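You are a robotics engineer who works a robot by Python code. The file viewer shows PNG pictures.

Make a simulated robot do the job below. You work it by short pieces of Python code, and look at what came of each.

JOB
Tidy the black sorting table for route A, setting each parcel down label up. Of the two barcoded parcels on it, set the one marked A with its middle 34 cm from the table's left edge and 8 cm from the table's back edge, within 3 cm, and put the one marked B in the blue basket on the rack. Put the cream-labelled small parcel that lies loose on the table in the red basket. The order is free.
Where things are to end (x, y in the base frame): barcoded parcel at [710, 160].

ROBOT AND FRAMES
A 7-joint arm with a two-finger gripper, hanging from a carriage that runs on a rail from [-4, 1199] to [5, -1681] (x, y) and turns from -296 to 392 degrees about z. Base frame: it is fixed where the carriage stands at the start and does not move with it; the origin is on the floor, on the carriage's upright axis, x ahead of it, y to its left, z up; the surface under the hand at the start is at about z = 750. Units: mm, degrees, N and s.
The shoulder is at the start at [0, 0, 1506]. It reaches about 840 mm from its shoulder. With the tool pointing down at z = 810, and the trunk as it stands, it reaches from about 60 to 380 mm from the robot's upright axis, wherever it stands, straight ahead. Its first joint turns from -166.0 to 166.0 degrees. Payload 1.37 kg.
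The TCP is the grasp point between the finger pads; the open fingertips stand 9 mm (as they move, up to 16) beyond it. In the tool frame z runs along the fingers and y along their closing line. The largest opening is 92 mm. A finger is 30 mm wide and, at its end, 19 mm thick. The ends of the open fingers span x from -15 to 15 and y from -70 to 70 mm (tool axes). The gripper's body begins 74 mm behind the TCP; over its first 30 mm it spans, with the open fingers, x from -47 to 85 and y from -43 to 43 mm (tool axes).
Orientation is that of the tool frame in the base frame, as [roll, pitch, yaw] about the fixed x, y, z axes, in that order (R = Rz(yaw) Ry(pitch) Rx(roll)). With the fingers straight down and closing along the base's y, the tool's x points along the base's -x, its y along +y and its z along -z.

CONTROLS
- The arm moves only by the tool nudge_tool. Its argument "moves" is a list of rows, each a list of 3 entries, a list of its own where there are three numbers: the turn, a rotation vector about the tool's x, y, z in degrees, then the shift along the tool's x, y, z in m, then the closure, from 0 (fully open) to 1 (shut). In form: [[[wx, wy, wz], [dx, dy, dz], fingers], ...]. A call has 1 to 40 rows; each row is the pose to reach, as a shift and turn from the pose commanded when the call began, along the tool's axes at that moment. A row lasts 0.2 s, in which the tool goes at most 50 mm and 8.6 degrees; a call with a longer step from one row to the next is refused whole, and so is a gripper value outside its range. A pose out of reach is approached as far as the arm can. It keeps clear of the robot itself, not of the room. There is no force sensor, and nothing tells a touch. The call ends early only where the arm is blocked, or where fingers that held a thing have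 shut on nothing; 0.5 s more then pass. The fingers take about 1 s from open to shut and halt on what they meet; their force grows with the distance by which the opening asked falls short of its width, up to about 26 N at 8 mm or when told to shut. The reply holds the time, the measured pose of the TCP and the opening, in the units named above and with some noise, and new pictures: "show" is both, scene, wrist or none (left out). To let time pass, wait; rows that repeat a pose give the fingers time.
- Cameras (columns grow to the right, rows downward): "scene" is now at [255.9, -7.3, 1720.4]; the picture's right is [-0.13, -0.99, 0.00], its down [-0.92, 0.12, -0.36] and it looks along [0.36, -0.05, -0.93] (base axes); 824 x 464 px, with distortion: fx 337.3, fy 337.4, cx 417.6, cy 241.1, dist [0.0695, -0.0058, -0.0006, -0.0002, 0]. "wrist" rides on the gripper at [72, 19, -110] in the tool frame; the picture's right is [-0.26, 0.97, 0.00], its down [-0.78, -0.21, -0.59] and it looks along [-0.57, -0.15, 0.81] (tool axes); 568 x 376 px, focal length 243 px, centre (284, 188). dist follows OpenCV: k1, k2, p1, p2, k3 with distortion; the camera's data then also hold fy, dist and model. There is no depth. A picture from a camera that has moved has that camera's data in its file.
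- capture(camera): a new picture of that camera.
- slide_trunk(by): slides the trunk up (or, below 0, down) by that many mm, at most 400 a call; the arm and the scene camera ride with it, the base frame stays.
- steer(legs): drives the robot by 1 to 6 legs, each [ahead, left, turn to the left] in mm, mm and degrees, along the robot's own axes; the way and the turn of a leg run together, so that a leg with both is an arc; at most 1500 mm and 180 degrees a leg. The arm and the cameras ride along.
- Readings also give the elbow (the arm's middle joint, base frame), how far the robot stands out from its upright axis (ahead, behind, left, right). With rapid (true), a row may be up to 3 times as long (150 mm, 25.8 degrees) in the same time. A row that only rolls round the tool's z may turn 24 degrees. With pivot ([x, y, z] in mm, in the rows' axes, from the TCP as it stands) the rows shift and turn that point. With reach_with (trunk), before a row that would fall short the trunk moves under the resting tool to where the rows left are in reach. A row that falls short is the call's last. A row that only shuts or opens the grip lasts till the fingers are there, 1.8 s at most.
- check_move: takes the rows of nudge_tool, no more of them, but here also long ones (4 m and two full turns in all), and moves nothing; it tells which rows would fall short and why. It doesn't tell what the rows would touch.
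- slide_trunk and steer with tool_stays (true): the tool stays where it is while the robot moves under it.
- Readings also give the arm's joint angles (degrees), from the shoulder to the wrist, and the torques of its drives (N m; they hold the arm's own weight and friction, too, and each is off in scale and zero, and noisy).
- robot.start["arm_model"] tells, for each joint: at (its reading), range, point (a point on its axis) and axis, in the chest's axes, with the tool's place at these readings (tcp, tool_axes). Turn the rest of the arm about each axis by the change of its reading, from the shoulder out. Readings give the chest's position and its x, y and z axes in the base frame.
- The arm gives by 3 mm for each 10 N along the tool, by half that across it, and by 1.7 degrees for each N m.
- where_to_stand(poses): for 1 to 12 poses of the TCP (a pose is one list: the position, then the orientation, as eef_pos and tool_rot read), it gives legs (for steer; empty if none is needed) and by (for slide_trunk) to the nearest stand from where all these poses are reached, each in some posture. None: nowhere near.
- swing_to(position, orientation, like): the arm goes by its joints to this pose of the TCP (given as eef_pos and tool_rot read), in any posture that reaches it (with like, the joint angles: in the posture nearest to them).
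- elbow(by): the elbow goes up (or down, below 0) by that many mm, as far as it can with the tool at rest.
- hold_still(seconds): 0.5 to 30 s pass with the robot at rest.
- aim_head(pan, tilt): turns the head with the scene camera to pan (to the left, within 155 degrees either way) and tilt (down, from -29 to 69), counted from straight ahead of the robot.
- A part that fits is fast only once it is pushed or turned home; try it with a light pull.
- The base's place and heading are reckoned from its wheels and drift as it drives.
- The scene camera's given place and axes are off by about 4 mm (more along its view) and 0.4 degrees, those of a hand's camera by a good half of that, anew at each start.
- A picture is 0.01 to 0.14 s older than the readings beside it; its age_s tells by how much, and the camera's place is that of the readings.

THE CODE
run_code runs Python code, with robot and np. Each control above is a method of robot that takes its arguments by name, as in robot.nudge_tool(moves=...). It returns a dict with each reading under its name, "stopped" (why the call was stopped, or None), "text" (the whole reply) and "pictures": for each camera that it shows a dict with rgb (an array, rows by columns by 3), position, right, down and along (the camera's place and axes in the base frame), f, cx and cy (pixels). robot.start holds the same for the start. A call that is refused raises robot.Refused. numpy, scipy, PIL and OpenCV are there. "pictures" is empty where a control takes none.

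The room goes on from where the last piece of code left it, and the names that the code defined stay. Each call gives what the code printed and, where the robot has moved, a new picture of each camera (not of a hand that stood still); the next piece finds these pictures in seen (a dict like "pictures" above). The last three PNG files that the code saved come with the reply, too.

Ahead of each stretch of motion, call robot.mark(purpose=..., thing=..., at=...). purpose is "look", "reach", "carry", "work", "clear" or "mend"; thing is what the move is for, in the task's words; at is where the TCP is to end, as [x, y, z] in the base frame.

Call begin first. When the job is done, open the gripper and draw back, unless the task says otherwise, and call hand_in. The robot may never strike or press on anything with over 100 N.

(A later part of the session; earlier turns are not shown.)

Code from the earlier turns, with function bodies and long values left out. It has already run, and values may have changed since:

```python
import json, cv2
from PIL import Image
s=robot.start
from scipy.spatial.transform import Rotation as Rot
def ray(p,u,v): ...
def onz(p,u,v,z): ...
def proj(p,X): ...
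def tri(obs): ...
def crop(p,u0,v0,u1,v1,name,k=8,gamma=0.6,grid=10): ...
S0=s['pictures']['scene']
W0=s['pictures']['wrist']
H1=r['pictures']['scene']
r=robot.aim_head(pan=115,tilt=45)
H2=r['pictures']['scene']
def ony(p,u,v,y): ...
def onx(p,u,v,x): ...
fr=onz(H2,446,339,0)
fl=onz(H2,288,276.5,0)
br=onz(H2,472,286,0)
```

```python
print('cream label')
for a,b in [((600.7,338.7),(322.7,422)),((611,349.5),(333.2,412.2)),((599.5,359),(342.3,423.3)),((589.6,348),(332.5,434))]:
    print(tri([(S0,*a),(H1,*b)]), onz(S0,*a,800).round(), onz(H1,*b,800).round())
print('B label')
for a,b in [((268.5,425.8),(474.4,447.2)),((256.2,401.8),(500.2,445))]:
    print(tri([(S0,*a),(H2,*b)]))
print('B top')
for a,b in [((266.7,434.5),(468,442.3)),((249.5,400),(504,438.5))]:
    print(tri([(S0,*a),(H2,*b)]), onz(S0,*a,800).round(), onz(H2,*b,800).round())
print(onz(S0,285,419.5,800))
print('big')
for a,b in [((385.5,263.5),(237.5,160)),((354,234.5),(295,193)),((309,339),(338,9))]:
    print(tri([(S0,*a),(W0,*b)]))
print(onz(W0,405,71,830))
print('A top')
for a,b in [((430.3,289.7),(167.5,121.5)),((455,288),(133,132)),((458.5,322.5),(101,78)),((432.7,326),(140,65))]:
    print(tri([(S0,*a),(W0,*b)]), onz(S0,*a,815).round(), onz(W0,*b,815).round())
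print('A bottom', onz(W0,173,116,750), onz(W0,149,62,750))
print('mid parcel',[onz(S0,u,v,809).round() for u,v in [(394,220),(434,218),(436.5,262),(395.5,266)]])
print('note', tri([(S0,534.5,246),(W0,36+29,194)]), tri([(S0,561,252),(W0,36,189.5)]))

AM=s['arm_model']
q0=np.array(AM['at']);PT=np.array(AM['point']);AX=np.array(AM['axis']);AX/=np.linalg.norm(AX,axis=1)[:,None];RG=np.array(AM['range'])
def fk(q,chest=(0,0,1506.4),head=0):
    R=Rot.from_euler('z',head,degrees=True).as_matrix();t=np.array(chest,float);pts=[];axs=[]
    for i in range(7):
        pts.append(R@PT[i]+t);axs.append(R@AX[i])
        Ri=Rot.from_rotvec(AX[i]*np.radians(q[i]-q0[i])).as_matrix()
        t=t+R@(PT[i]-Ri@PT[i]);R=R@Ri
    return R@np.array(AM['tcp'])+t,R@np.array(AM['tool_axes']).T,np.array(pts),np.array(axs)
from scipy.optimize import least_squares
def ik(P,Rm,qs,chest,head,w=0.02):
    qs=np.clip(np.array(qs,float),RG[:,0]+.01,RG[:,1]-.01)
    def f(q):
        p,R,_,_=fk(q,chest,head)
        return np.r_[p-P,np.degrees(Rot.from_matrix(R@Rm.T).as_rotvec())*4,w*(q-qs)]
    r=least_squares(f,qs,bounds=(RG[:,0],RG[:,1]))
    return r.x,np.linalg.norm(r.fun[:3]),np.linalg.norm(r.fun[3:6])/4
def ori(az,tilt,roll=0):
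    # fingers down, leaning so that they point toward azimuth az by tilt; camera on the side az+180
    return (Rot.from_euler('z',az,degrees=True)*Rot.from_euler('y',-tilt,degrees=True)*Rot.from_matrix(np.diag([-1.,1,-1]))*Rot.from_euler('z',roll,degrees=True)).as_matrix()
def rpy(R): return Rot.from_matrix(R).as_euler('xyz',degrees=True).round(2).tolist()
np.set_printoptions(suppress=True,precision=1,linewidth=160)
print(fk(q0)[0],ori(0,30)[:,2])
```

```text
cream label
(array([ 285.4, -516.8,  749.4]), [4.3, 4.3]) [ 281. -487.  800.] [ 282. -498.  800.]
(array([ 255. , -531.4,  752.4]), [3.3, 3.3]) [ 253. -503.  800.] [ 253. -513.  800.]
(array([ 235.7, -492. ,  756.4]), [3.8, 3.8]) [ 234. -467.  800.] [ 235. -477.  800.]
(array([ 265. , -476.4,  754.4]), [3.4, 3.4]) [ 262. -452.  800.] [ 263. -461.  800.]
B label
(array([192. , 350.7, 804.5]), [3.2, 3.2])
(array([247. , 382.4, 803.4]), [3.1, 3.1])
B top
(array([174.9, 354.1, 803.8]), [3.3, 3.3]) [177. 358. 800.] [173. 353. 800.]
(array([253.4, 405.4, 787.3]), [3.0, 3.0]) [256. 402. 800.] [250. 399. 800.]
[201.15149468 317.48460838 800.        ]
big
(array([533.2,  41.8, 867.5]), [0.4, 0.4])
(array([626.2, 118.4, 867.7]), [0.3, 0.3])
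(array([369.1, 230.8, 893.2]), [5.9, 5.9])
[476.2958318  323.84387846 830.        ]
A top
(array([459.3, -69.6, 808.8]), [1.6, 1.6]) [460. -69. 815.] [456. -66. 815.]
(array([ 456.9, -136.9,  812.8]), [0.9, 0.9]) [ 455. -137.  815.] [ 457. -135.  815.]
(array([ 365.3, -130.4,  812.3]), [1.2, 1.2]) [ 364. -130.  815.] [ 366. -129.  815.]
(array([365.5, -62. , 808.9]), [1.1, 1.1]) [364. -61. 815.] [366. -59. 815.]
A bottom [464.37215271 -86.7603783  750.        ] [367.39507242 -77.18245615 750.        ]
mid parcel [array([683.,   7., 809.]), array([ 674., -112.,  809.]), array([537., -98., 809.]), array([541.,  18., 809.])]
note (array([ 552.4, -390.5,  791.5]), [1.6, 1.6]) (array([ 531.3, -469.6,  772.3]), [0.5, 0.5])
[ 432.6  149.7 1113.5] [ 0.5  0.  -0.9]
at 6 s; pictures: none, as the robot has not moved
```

```python
def pose(r): return np.array(r['eef_pos'],float),Rot.from_euler('xyz',r['tool_rot'],degrees=True).as_matrix()
P0,R0=pose(s)
WT=dict(position=R0.T@(W0['position']-P0),right=R0.T@W0['right'],down=R0.T@W0['down'],along=R0.T@W0['along'],f=W0['f'],cx=W0['cx'],cy=W0['cy'])
print(WT)
for n,(u,v) in dict(Rtip_in=(381,126),Rbase_in=(346,258),Rtip_out=(421,121),Rbase_out=(437,262),Ltip_in=(182,175),Lbase_in=(194,285),Ltip_out=(149,187),Lbase_out=(128,296)).items():
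    print(n,onx(WT,u,v,15),onx(WT,u,v,10))
print(onx(WT,222,281,-15),onx(WT,203,208,-15),onx(WT,203,208,-10))
crop(S0,215,195,400,350,'a.png',k=6,gamma=0.7)
crop(W0,110,100,460,330,'b.png',k=4,gamma=0.6,grid=20)
```

```text
{'position': array([  72.6,   20.5, -110.5]), 'right': array([-0.3,  1. ,  0. ]), 'down': array([-0.8, -0.2, -0.6]), 'along': array([-0.6, -0.2,  0.8]), 'f': 243.2, 'cx': 284.0, 'cy': 188.0}
Rtip_in [15.  55.3  6.5] [10.  58.3 16.7]
Rbase_in [ 15.   22.6 -67.5] [ 10.   22.8 -63.8]
Rtip_out [15.  72.2  1.7] [10.  76.7 11.4]
Rbase_out [ 15.   43.6 -73. ] [ 10.   45.7 -69.7]
Ltip_in [ 15.  -55.3   5.8] [ 10.  -61.9  15.9]
Lbase_in [ 15.  -23.4 -68.2] [ 10.  -27.2 -64.5]
Ltip_out [ 15.  -74.2   1. ] [ 10.  -82.4  10.6]
Lbase_out [ 15.  -46.4 -68.2] [ 10.  -52.2 -64.6]
[-15.  -32.2 -46.5] [-15.  -58.8  11.8] [-10.  -54.3   4.9]
at 6 s; pictures: a.png, b.png
```

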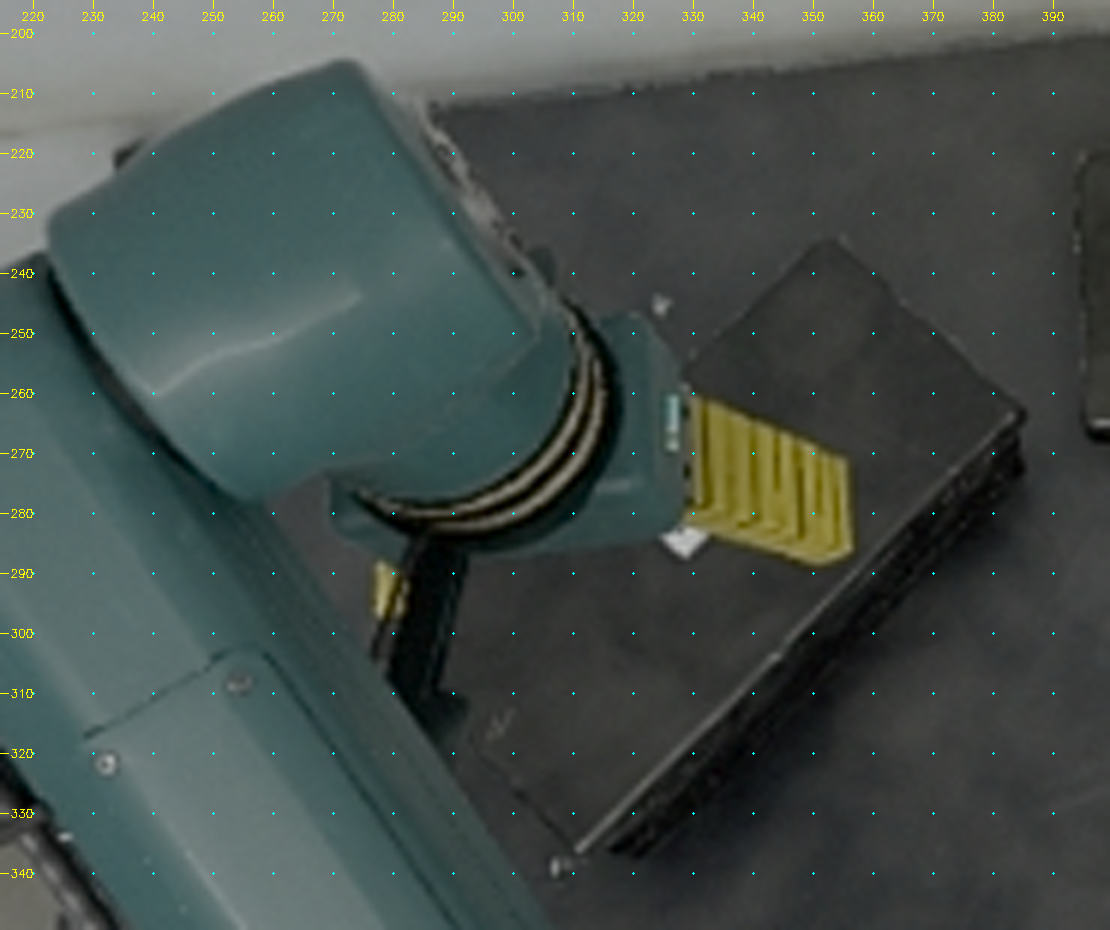

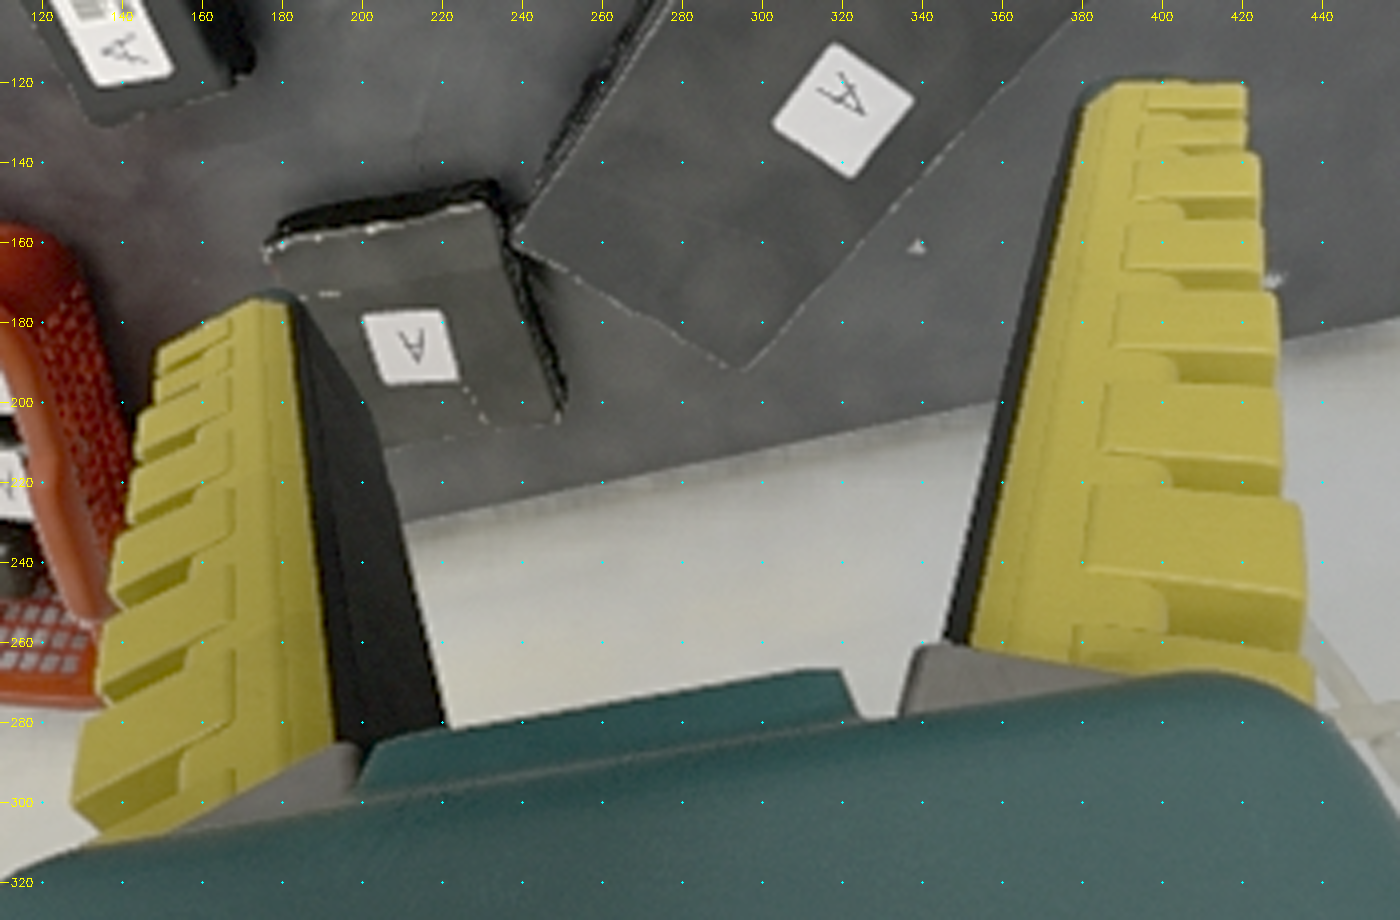

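```python
robot.mark(purpose="reach",thing="cream-labelled small parcel",at=[258,-482,785])
r=robot.aim_head(pan=0,tilt=68.8)
S1=r['pictures']['scene']
r=robot.steer(legs=[[0,-300,0]])
print(r['text'])
S2=r['pictures']['scene']
W2=robot.capture(camera='wrist')['pictures']['wrist']
Image.fromarray(S2['rgb']).resize((1648,928),Image.LANCZOS).save('s.png')
Image.fromarray(W2['rgb']).resize((568*3,376*3),Image.LANCZOS).save('w.png')
```

```text
t: 10.3
eef_pos: [433.6, -150.8, 1112.9]
tool_rot: [-180.0, 0.0, 179.9]
opening: 91.7
joint angles: [-26.7, 30.5, -6.2, 90.9, 0.0, -115.1, 26.7]
joint torques: [-0.84, 14.58, 10.39, 4.38, -0.76, 0.19, -0.19]
elbow: [156.4, -221.2, 1245.8]
trunk travel left (down, up): [-545.0, 115.0]
robot x, y, heading: [1.0, -300.0, 0.1]
stands out: [480.0, 94.0, 252.0, 110.0]
chest position: [1.6, -300.8, 1506.1]
chest axes: [[1.0, 0.0, 0.0], [0.0, 1.0, 0.0], [0.0, 0.0, 1.0]]
head pan, tilt: [-0.1, 68.9]
at 10 s; pictures: scene, wrist, s.png, w.png
```

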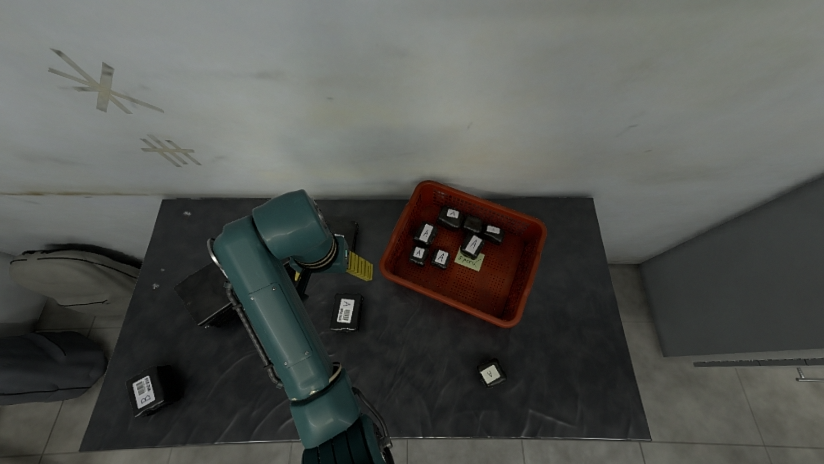

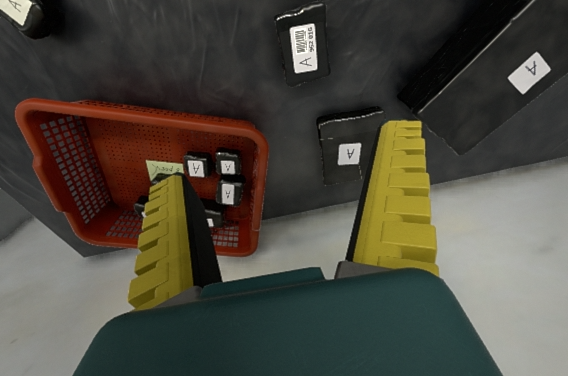

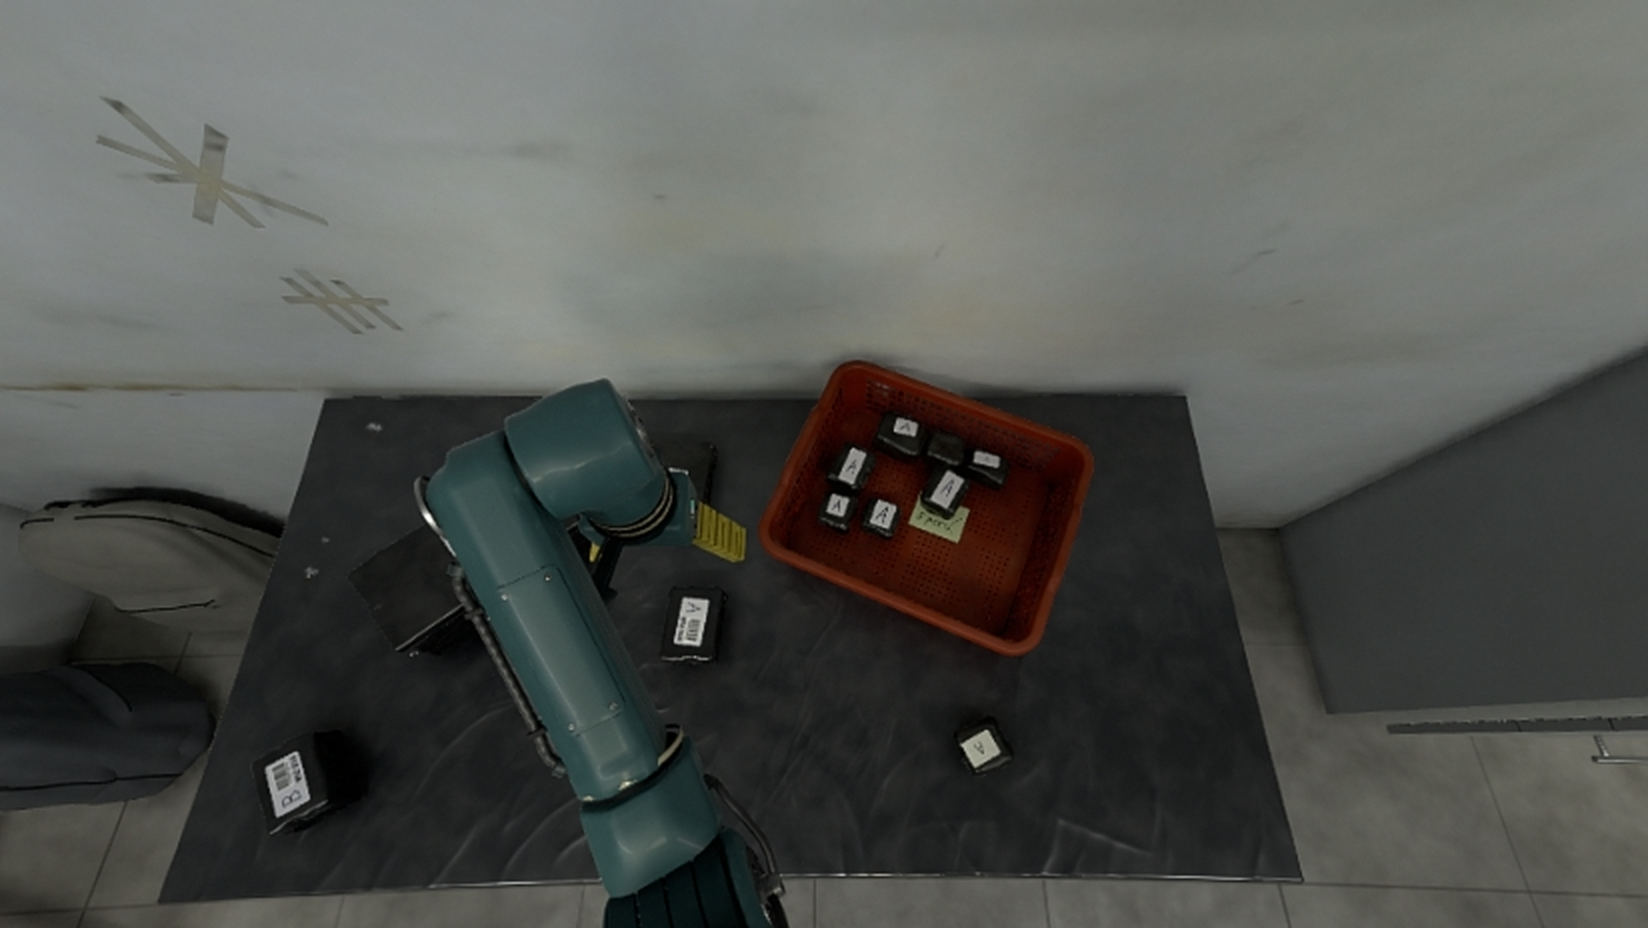

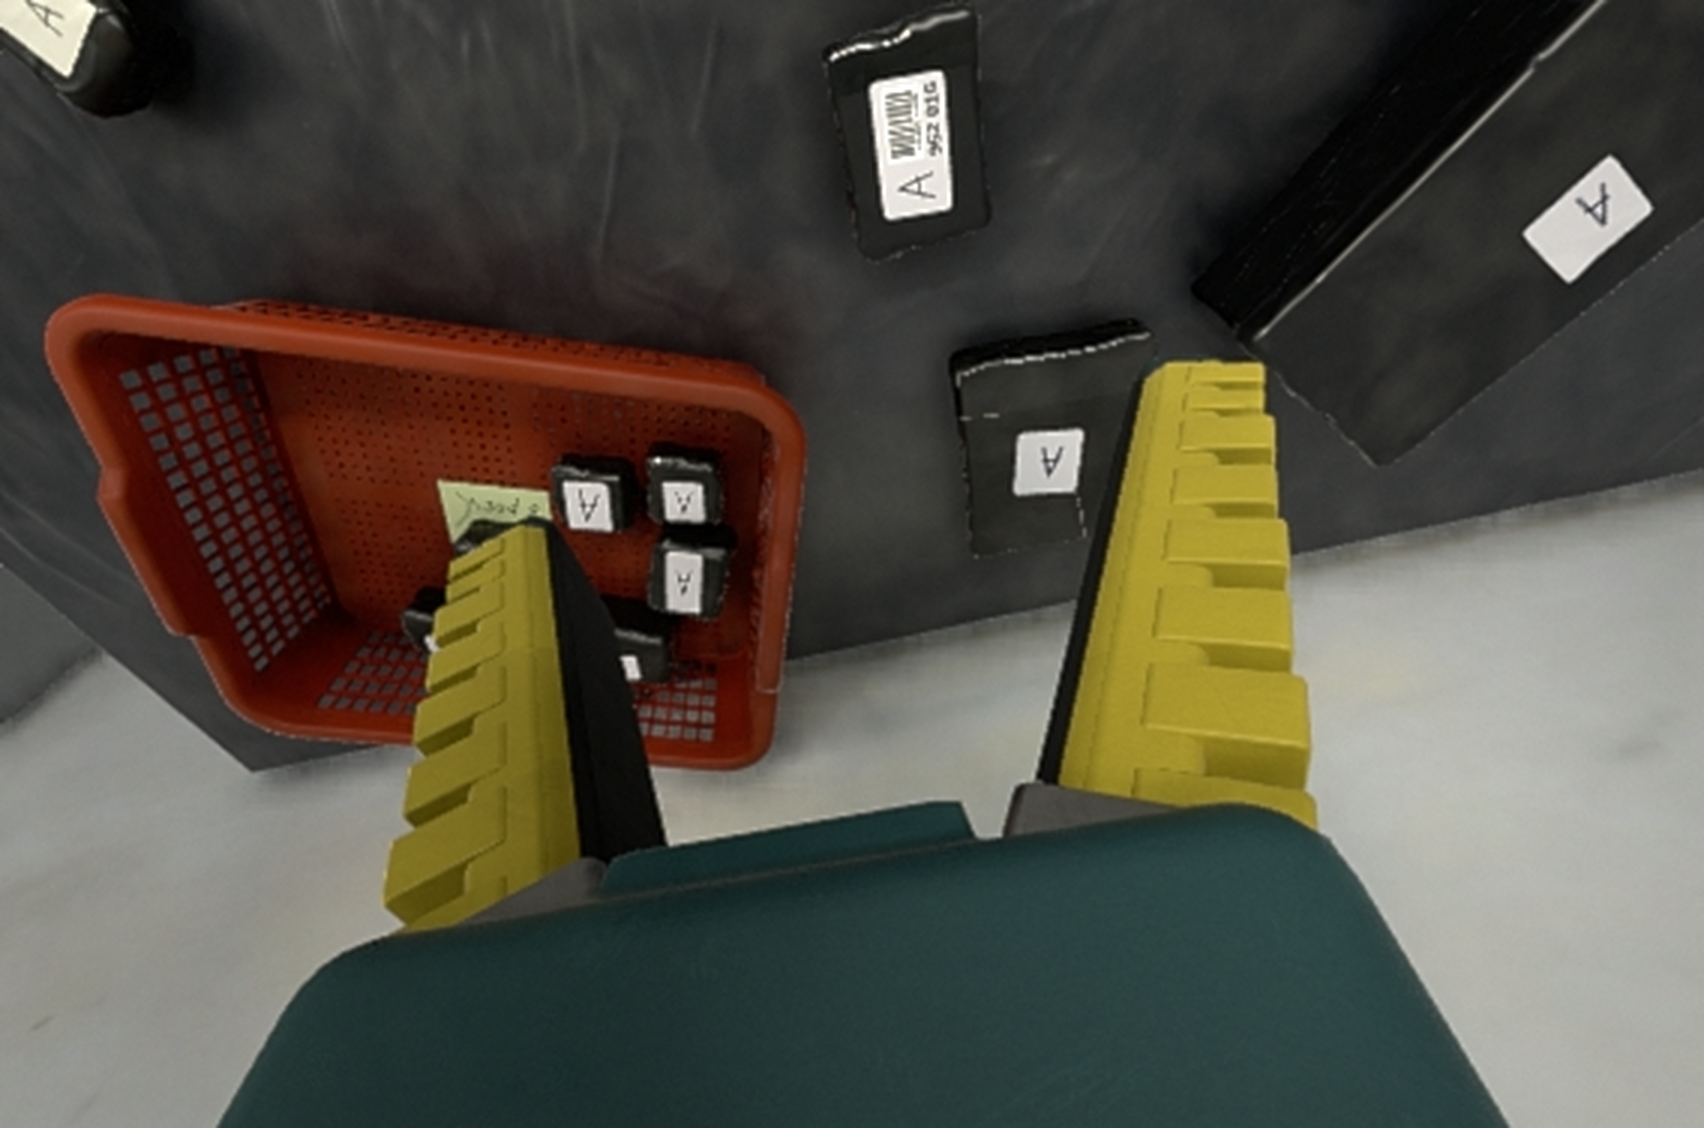

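```python
def multi(items,name,k=8,gamma=0.55,grid=10):
    ims=[]
    for p,u0,v0,u1,v1 in items:
        crop(p,u0,v0,u1,v1,'/tmp/_t.jpg'.replace('jpg','bmp'),k,gamma,grid); ims.append(np.array(Image.open('/tmp/_t.bmp')))
    h=max(i.shape[0] for i in ims)
    Image.fromarray(np.hstack([np.pad(i,((0,h-i.shape[0]),(0,6),(0,0))) for i in ims])).save(name)
multi([(S2,118,355,192,425),(S2,320,283,372,342),(S2,465,348,518,398)],'a.png',k=9)
crop(W2,260,0,568,200,'b.png',k=5,gamma=0.55)
crop(W2,0,0,280,270,'c.png',k=5,gamma=0.6)
```

```text
at 10 s; pictures: a.png, b.png, c.png
```

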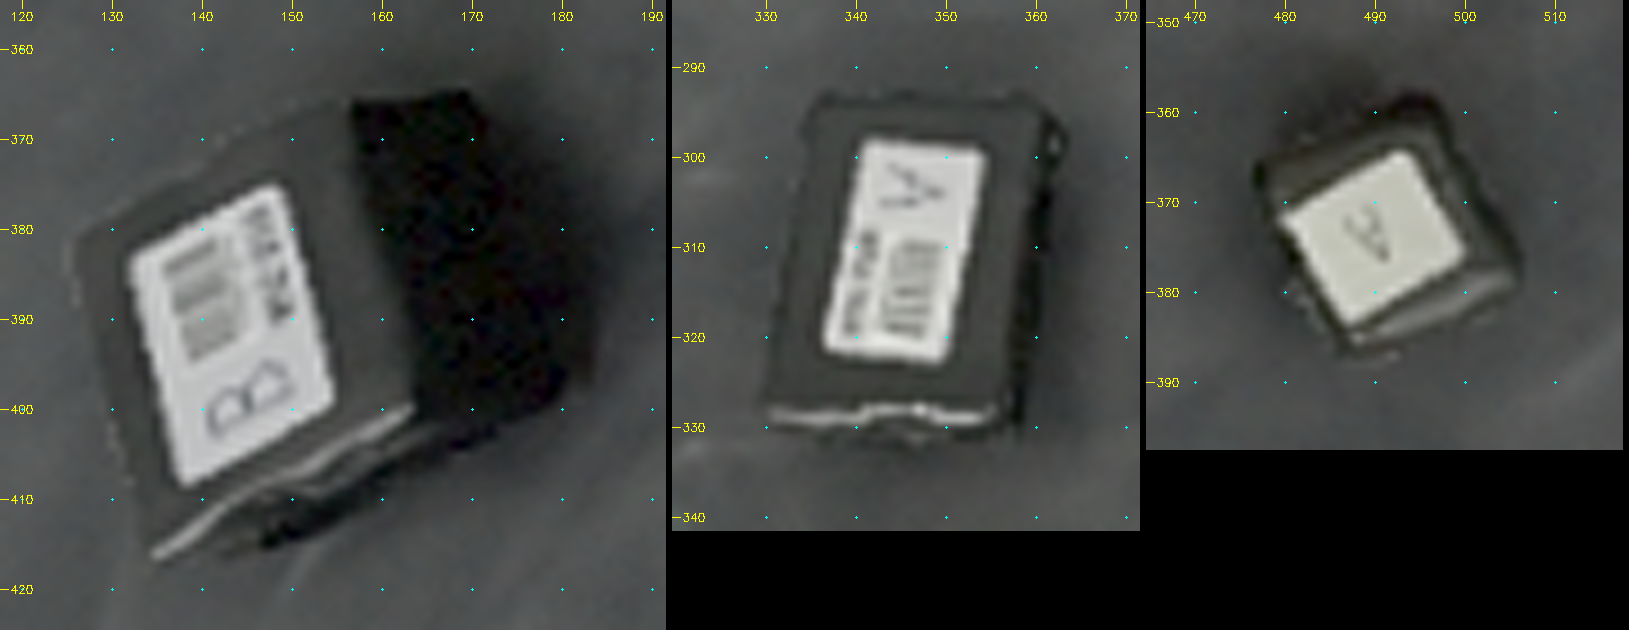

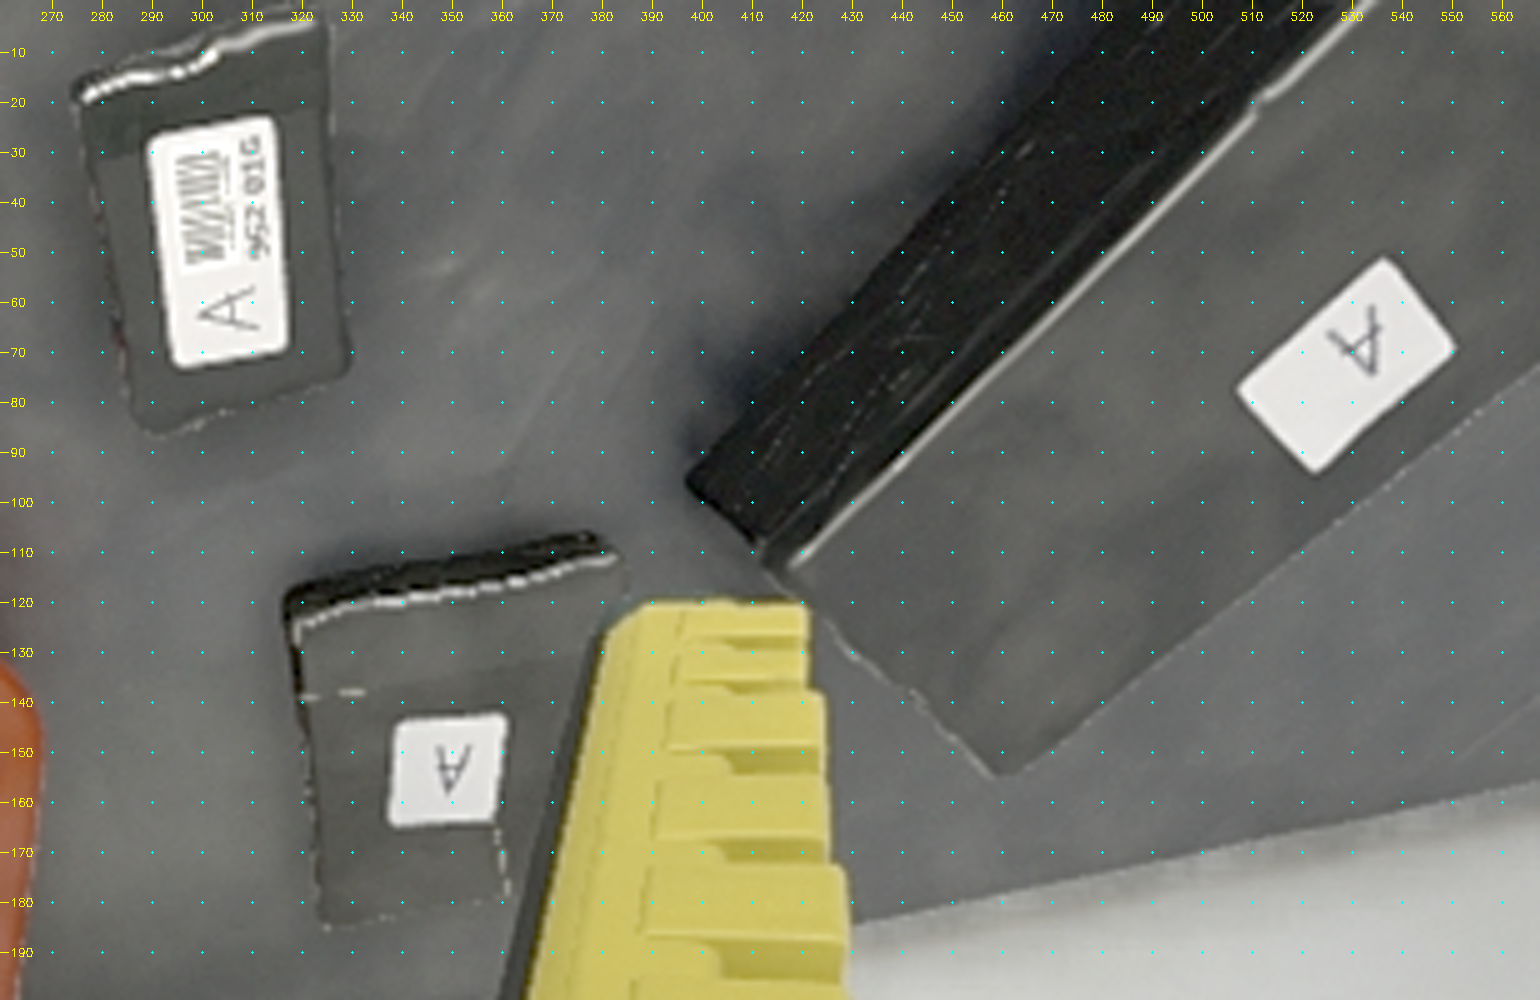

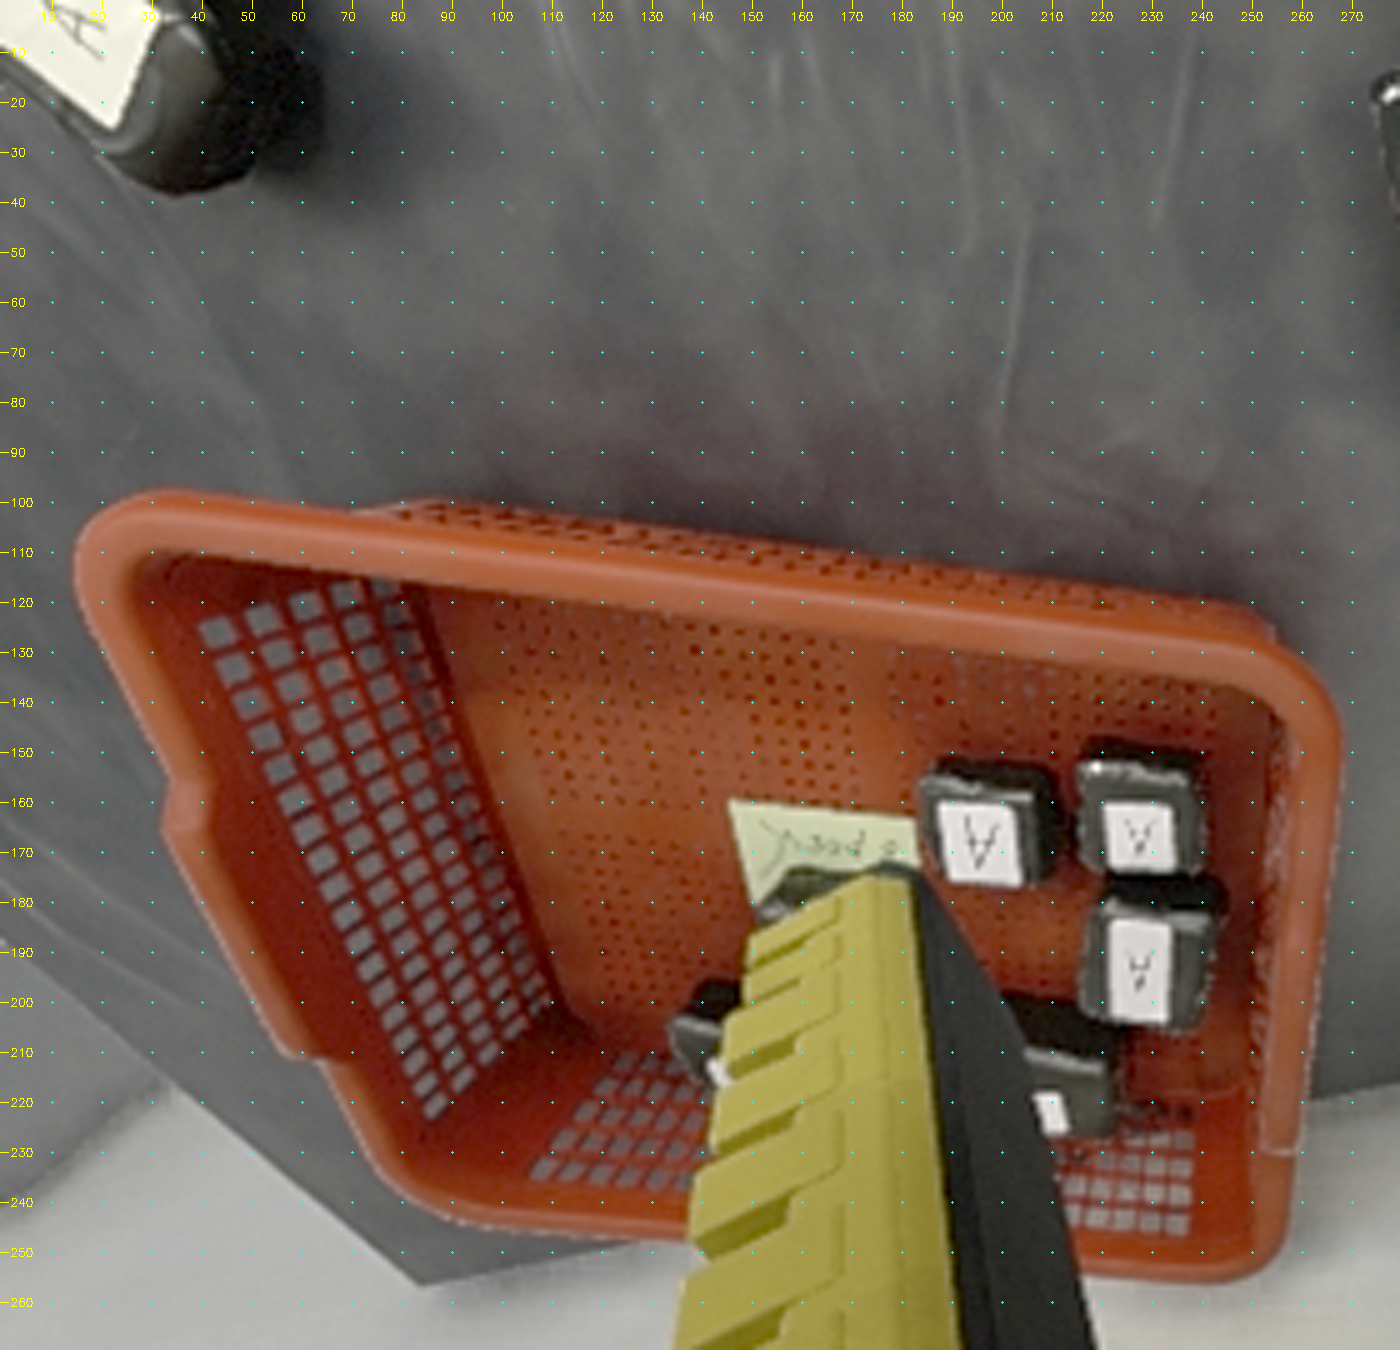

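```python
V=dict(S0=S0,H1=H1,H2=H2,S1=S1,S2=S2,W0=W0,W2=W2)
STAND=dict(S0=0,H1=0,H2=0,S1=0,W0=0,S2=1,W2=1)
OBS={
'Al1':dict(S0=(437.2,294),W0=(153.5,118.5),S2=(340.7,297.8),W2=(317.8,69.5)),
'Al2':dict(S0=(450.5,293.5),W0=(133.3,122),S2=(354.7,299.3),W2=(294.2,73.5)),
'Al3':dict(S0=(451.7,317),W0=(114.3,84.3),S2=(349.8,323),W2=(288.6,26.5)),
'Al4':dict(S0=(438.3,317.7),W0=(135,80.5),S2=(336,321.6),W2=(314.3,22.3)),
'm1':dict(S0=(410.2,232.2),W0=(224.3,195),W2=(358.6,164)),
'm2':dict(S0=(424.7,233),W0=(206,196),W2=(337.2,165.2)),
'm3':dict(S0=(423.7,247.5),W0=(199.8,178),W2=(338.6,143.3)),
'm4':dict(S0=(409,246.7),W0=(220,177),W2=(361,142.2)),
'bigl1':dict(W0=(318.2,110),W2=(536.7,50.6)),
'bigl2':dict(W0=(338.6,124.7),W2=(551.2,69.2)),
'bigl3':dict(W0=(322.3,144.5),W2=(522.4,94.5)),
'bigl4':dict(W0=(302.4,130.3),W2=(506.6,77.3)),
'big1':dict(S0=(385.5,263.5),W0=(237.5,160),W2=(415.5,114)),
'big2':dict(S0=(353,233.7),W0=(295,193),W2=(460,156)),
'big3':dict(S0=(310.5,336.5),W0=(338,9),S2=(198,325)),
'big4':dict(W0=(405,71),S2=(174,287.5)),
'c1':dict(S0=(600.7,338.7),H1=(322.7,422),S2=(493.2,363.8)),
'c2':dict(S0=(611,349.5),H1=(333.2,412.2),S2=(500.3,375.8)),
'c3':dict(S0=(599.5,359),H1=(342.3,423.3),S2=(487,383.7)),
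'c4':dict(S0=(589.6,348),H1=(332.5,434),S2=(479.3,371.5)),
'Bl1':dict(S0=(268.5,425.8),H2=(474.4,447.2),S2=(137.7,409)),
'Bl2':dict(S0=(256.2,401.8),H2=(500.2,445),S2=(131.6,383)),
'Bl3':dict(S0=(282.2,415.2),S2=(155,399.5)),
'note':dict(S0=(561,252),W0=(36,189.5),W2=(145.3,159.3),S2=(478.7,270.8)),
'tbl':dict(S0=(234,219),W0=(463,178),S2=(162,199)),
'tbr':dict(S0=(654,168.5),H1=(135.5,372.5),S2=(592.5,197.3),W2=(83.6,256.6)),
'tfr':dict(S0=(765,392),H1=(357,307.5),S2=(651,439.7)),
'tfl':dict(H2=(459.5,386),S2=(79,450.5)),
'tsp1':dict(S0=(324.7,245.3),W0=(338.7,161.3)),
'tsp2':dict(S2=(155.3,286),W0=(452.7,57.5)),
'tsp3':dict(S2=(162.3,269.7),W0=(446,86.7)),
}
OBS['c1']['W2']=(22.3,26)
CAL={'S':np.zeros(6),'W':np.zeros(6)};OFF={0:np.zeros(3)}
def corr(p,e,off=0):
    Rm=np.array([p['right'],p['down'],p['along']]).T
    R2=Rm@Rot.from_rotvec(np.radians(e[3:])).as_matrix()
    q=dict(p);q['position']=np.array(p['position'])+Rm@e[:3]+off;q['right'],q['down'],q['along']=R2.T
    return q
def C(p,st=None):
    return corr(p,CAL['S' if 'dist' in p else 'W'],0 if st is None else OFF[st])
def BA(show=True):
    names=list(OBS);ns=max(STAND.values())
    X0=np.array([tri([(V[k],*uv) for k,uv in OBS[n].items()])[0] for n in names])
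    def f(x):
        eS,eW=x[:6],x[6:12];off=np.vstack([np.zeros(3),x[12:12+3*ns].reshape(-1,3)]);zt=x[12+3*ns];X=x[13+3*ns:].reshape(-1,3)
        res=[eS/np.array([3,3,6,.3,.3,.3]),eW/np.array([1.7,1.7,3.5,.18,.18,.18]),(off[1:]/np.array([1,3,.5])).ravel(),[(zt-750)/4]]
        for k in V:
            idx=[i for i,n in enumerate(names) if k in OBS[n]]
            if not idx: continue
            p=corr(V[k],eS if 'dist' in V[k] else eW,off[STAND[k]])
            res.append(((proj(p,X[idx])-np.array([OBS[names[i]][k] for i in idx]))/0.5).ravel())
        res.append([(X[i,2]-zt)/1 for i,n in enumerate(names) if n[0]=='t'])
        return np.concatenate(res)
    r=least_squares(f,np.r_[np.zeros(12+3*ns),750,X0.ravel()],loss='soft_l1',x_scale='jac')
    x=r.x;CAL['S']=x[:6];CAL['W']=x[6:12]
    for i in range(ns):OFF[i+1]=x[12+3*i:15+3*i]
    X=dict(zip(names,x[13+3*ns:].reshape(-1,3)))
    print('cal',np.round(x[:6],2).tolist(),np.round(x[6:12],2).tolist(),OFF,'table',x[12+3*ns],'rms',np.sqrt(np.mean(r.fun**2)),'max',abs(r.fun).max())
    if show:
        for n in names: print(n,X[n])
    return X
X=BA()
```

```text
cal [2.04, 0.43, -7.22, 0.2, 0.29, 0.2] [2.48, -0.08, -1.63, -0.01, 0.11, 0.08] {0: array([0., 0., 0.]), 1: array([-1.4,  1.7, -0.6])} table 749.7444897002714 rms 0.5607481792946802 max 2.308750342937685
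Al1 [449.2 -93.6 798.6]
Al2 [ 444.9 -131.5  799.5]
Al3 [ 381.3 -123.8  797.9]
Al4 [385.4 -86.8 798.6]
m1 [648.2 -44.3 791.3]
m2 [641.4 -87.1 788.3]
m3 [592.9 -77.6 788.7]
m4 [602.3 -34.9 788.2]
bigl1 [492.9 191.7 851.5]
bigl2 [524.2 218.7 851.9]
bigl3 [550.4 187.6 854.5]
bigl4 [519.  160.9 851.6]
big1 [542.   38.4 849.8]
big2 [641.9 118.5 847.5]
big3 [375.7 238.8 848.4]
big4 [472.5 322.5 843.9]
c1 [ 278.8 -498.4  798.3]
c2 [ 249.4 -512.6  799.8]
c3 [ 231.2 -478.   796.7]
c4 [ 259.2 -460.5  800.4]
Bl1 [195.  346.9 812.7]
Bl2 [250.2 377.9 812.7]
Bl3 [212.2 318.5 807. ]
note [ 536.5 -488.4  756.1]
tbl [779.5 495.1 749.5]
tbr [ 782.8 -870.3  749.9]
tfr [ 111.7 -872.1  749.8]
tfl [109.9 493.5 749.8]
tsp1 [655.4 220.3 749.7]
tsp2 [500.1 439.5 749.8]
tsp3 [548.4 433.8 749.8]
at 10 s; pictures: none, as the robot has not moved
```

```python
cS0,cS2,cW0,cW2,cH1,cH2=C(S0),C(S2,1),C(W0),C(W2,1),C(H1),C(H2)
def ortho(p,x0,x1,y0,y1,z,k=4,gamma=0.55,step=20):
    xs=np.arange(x1,x0,-1/k);ys=np.arange(y1,y0,-1/k)
    G=np.stack(np.meshgrid(xs,ys,indexing='ij'),-1).reshape(-1,2)
    uv=proj(p,np.c_[G,np.full(len(G),z)]).reshape(len(xs),len(ys),2).astype(np.float32)
    im=cv2.remap((255*(p['rgb']/255)**gamma).astype(np.uint8),uv[...,0],uv[...,1],cv2.INTER_CUBIC)
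    for x in range(int(x0//step+1)*step,int(x1),step):
        cv2.putText(im,str(x),(0,int((x1-x)*k)+4),0,0.38,(255,255,0),1)
        for y in range(int(y0//step+1)*step,int(y1),step): cv2.circle(im,(int((y1-y)*k),int((x1-x)*k)),1,(0,255,255),-1)
    for y in range(int(y0//step+1)*step,int(y1),step): cv2.putText(im,str(y),(int((y1-y)*k)-16,12),0,0.38,(255,255,0),1)
    return im
def sv(n,*ims): Image.fromarray(np.hstack(ims)).save(n)
sv('a.png',*[ortho(p,195,325,-555,-425,796) for p in (cS2,cS0,cH1)])
sv('b.png',*[ortho(p,345,485,-175,-45,797) for p in (cW2,cS0,cS2)])
sv('c.png',*[ortho(p,330,800,-700,-180,z,k=1.5,step=50) for p,z in ((cS2,755),(cW2,755))])
print(tri([(cS2,541,253.5),(cW2,57,211)]))
for z in (850,860,870,880): print(z,onz(cS2,512,324,z),onz(cW2,22,106,z),onz(cS0,617,296,z))
```

```text
(array([ 550.4, -635.4,  868. ]), [0.5, 0.5])
850 [ 369.1 -542.9  850. ] [ 370.2 -543.2  850. ] [ 373.9 -546.8  850. ]
860 [ 367.8 -540.1  860. ] [ 369.9 -532.1  860. ] [ 372.5 -540.6  860. ]
870 [ 366.4 -537.4  870. ] [ 369.7 -520.9  870. ] [ 371.1 -534.5  870. ]
880 [ 365.1 -534.6  880. ] [ 369.4 -509.8  880. ] [ 369.8 -528.4  880. ]
at 10 s; pictures: a.png, b.png, c.png
```

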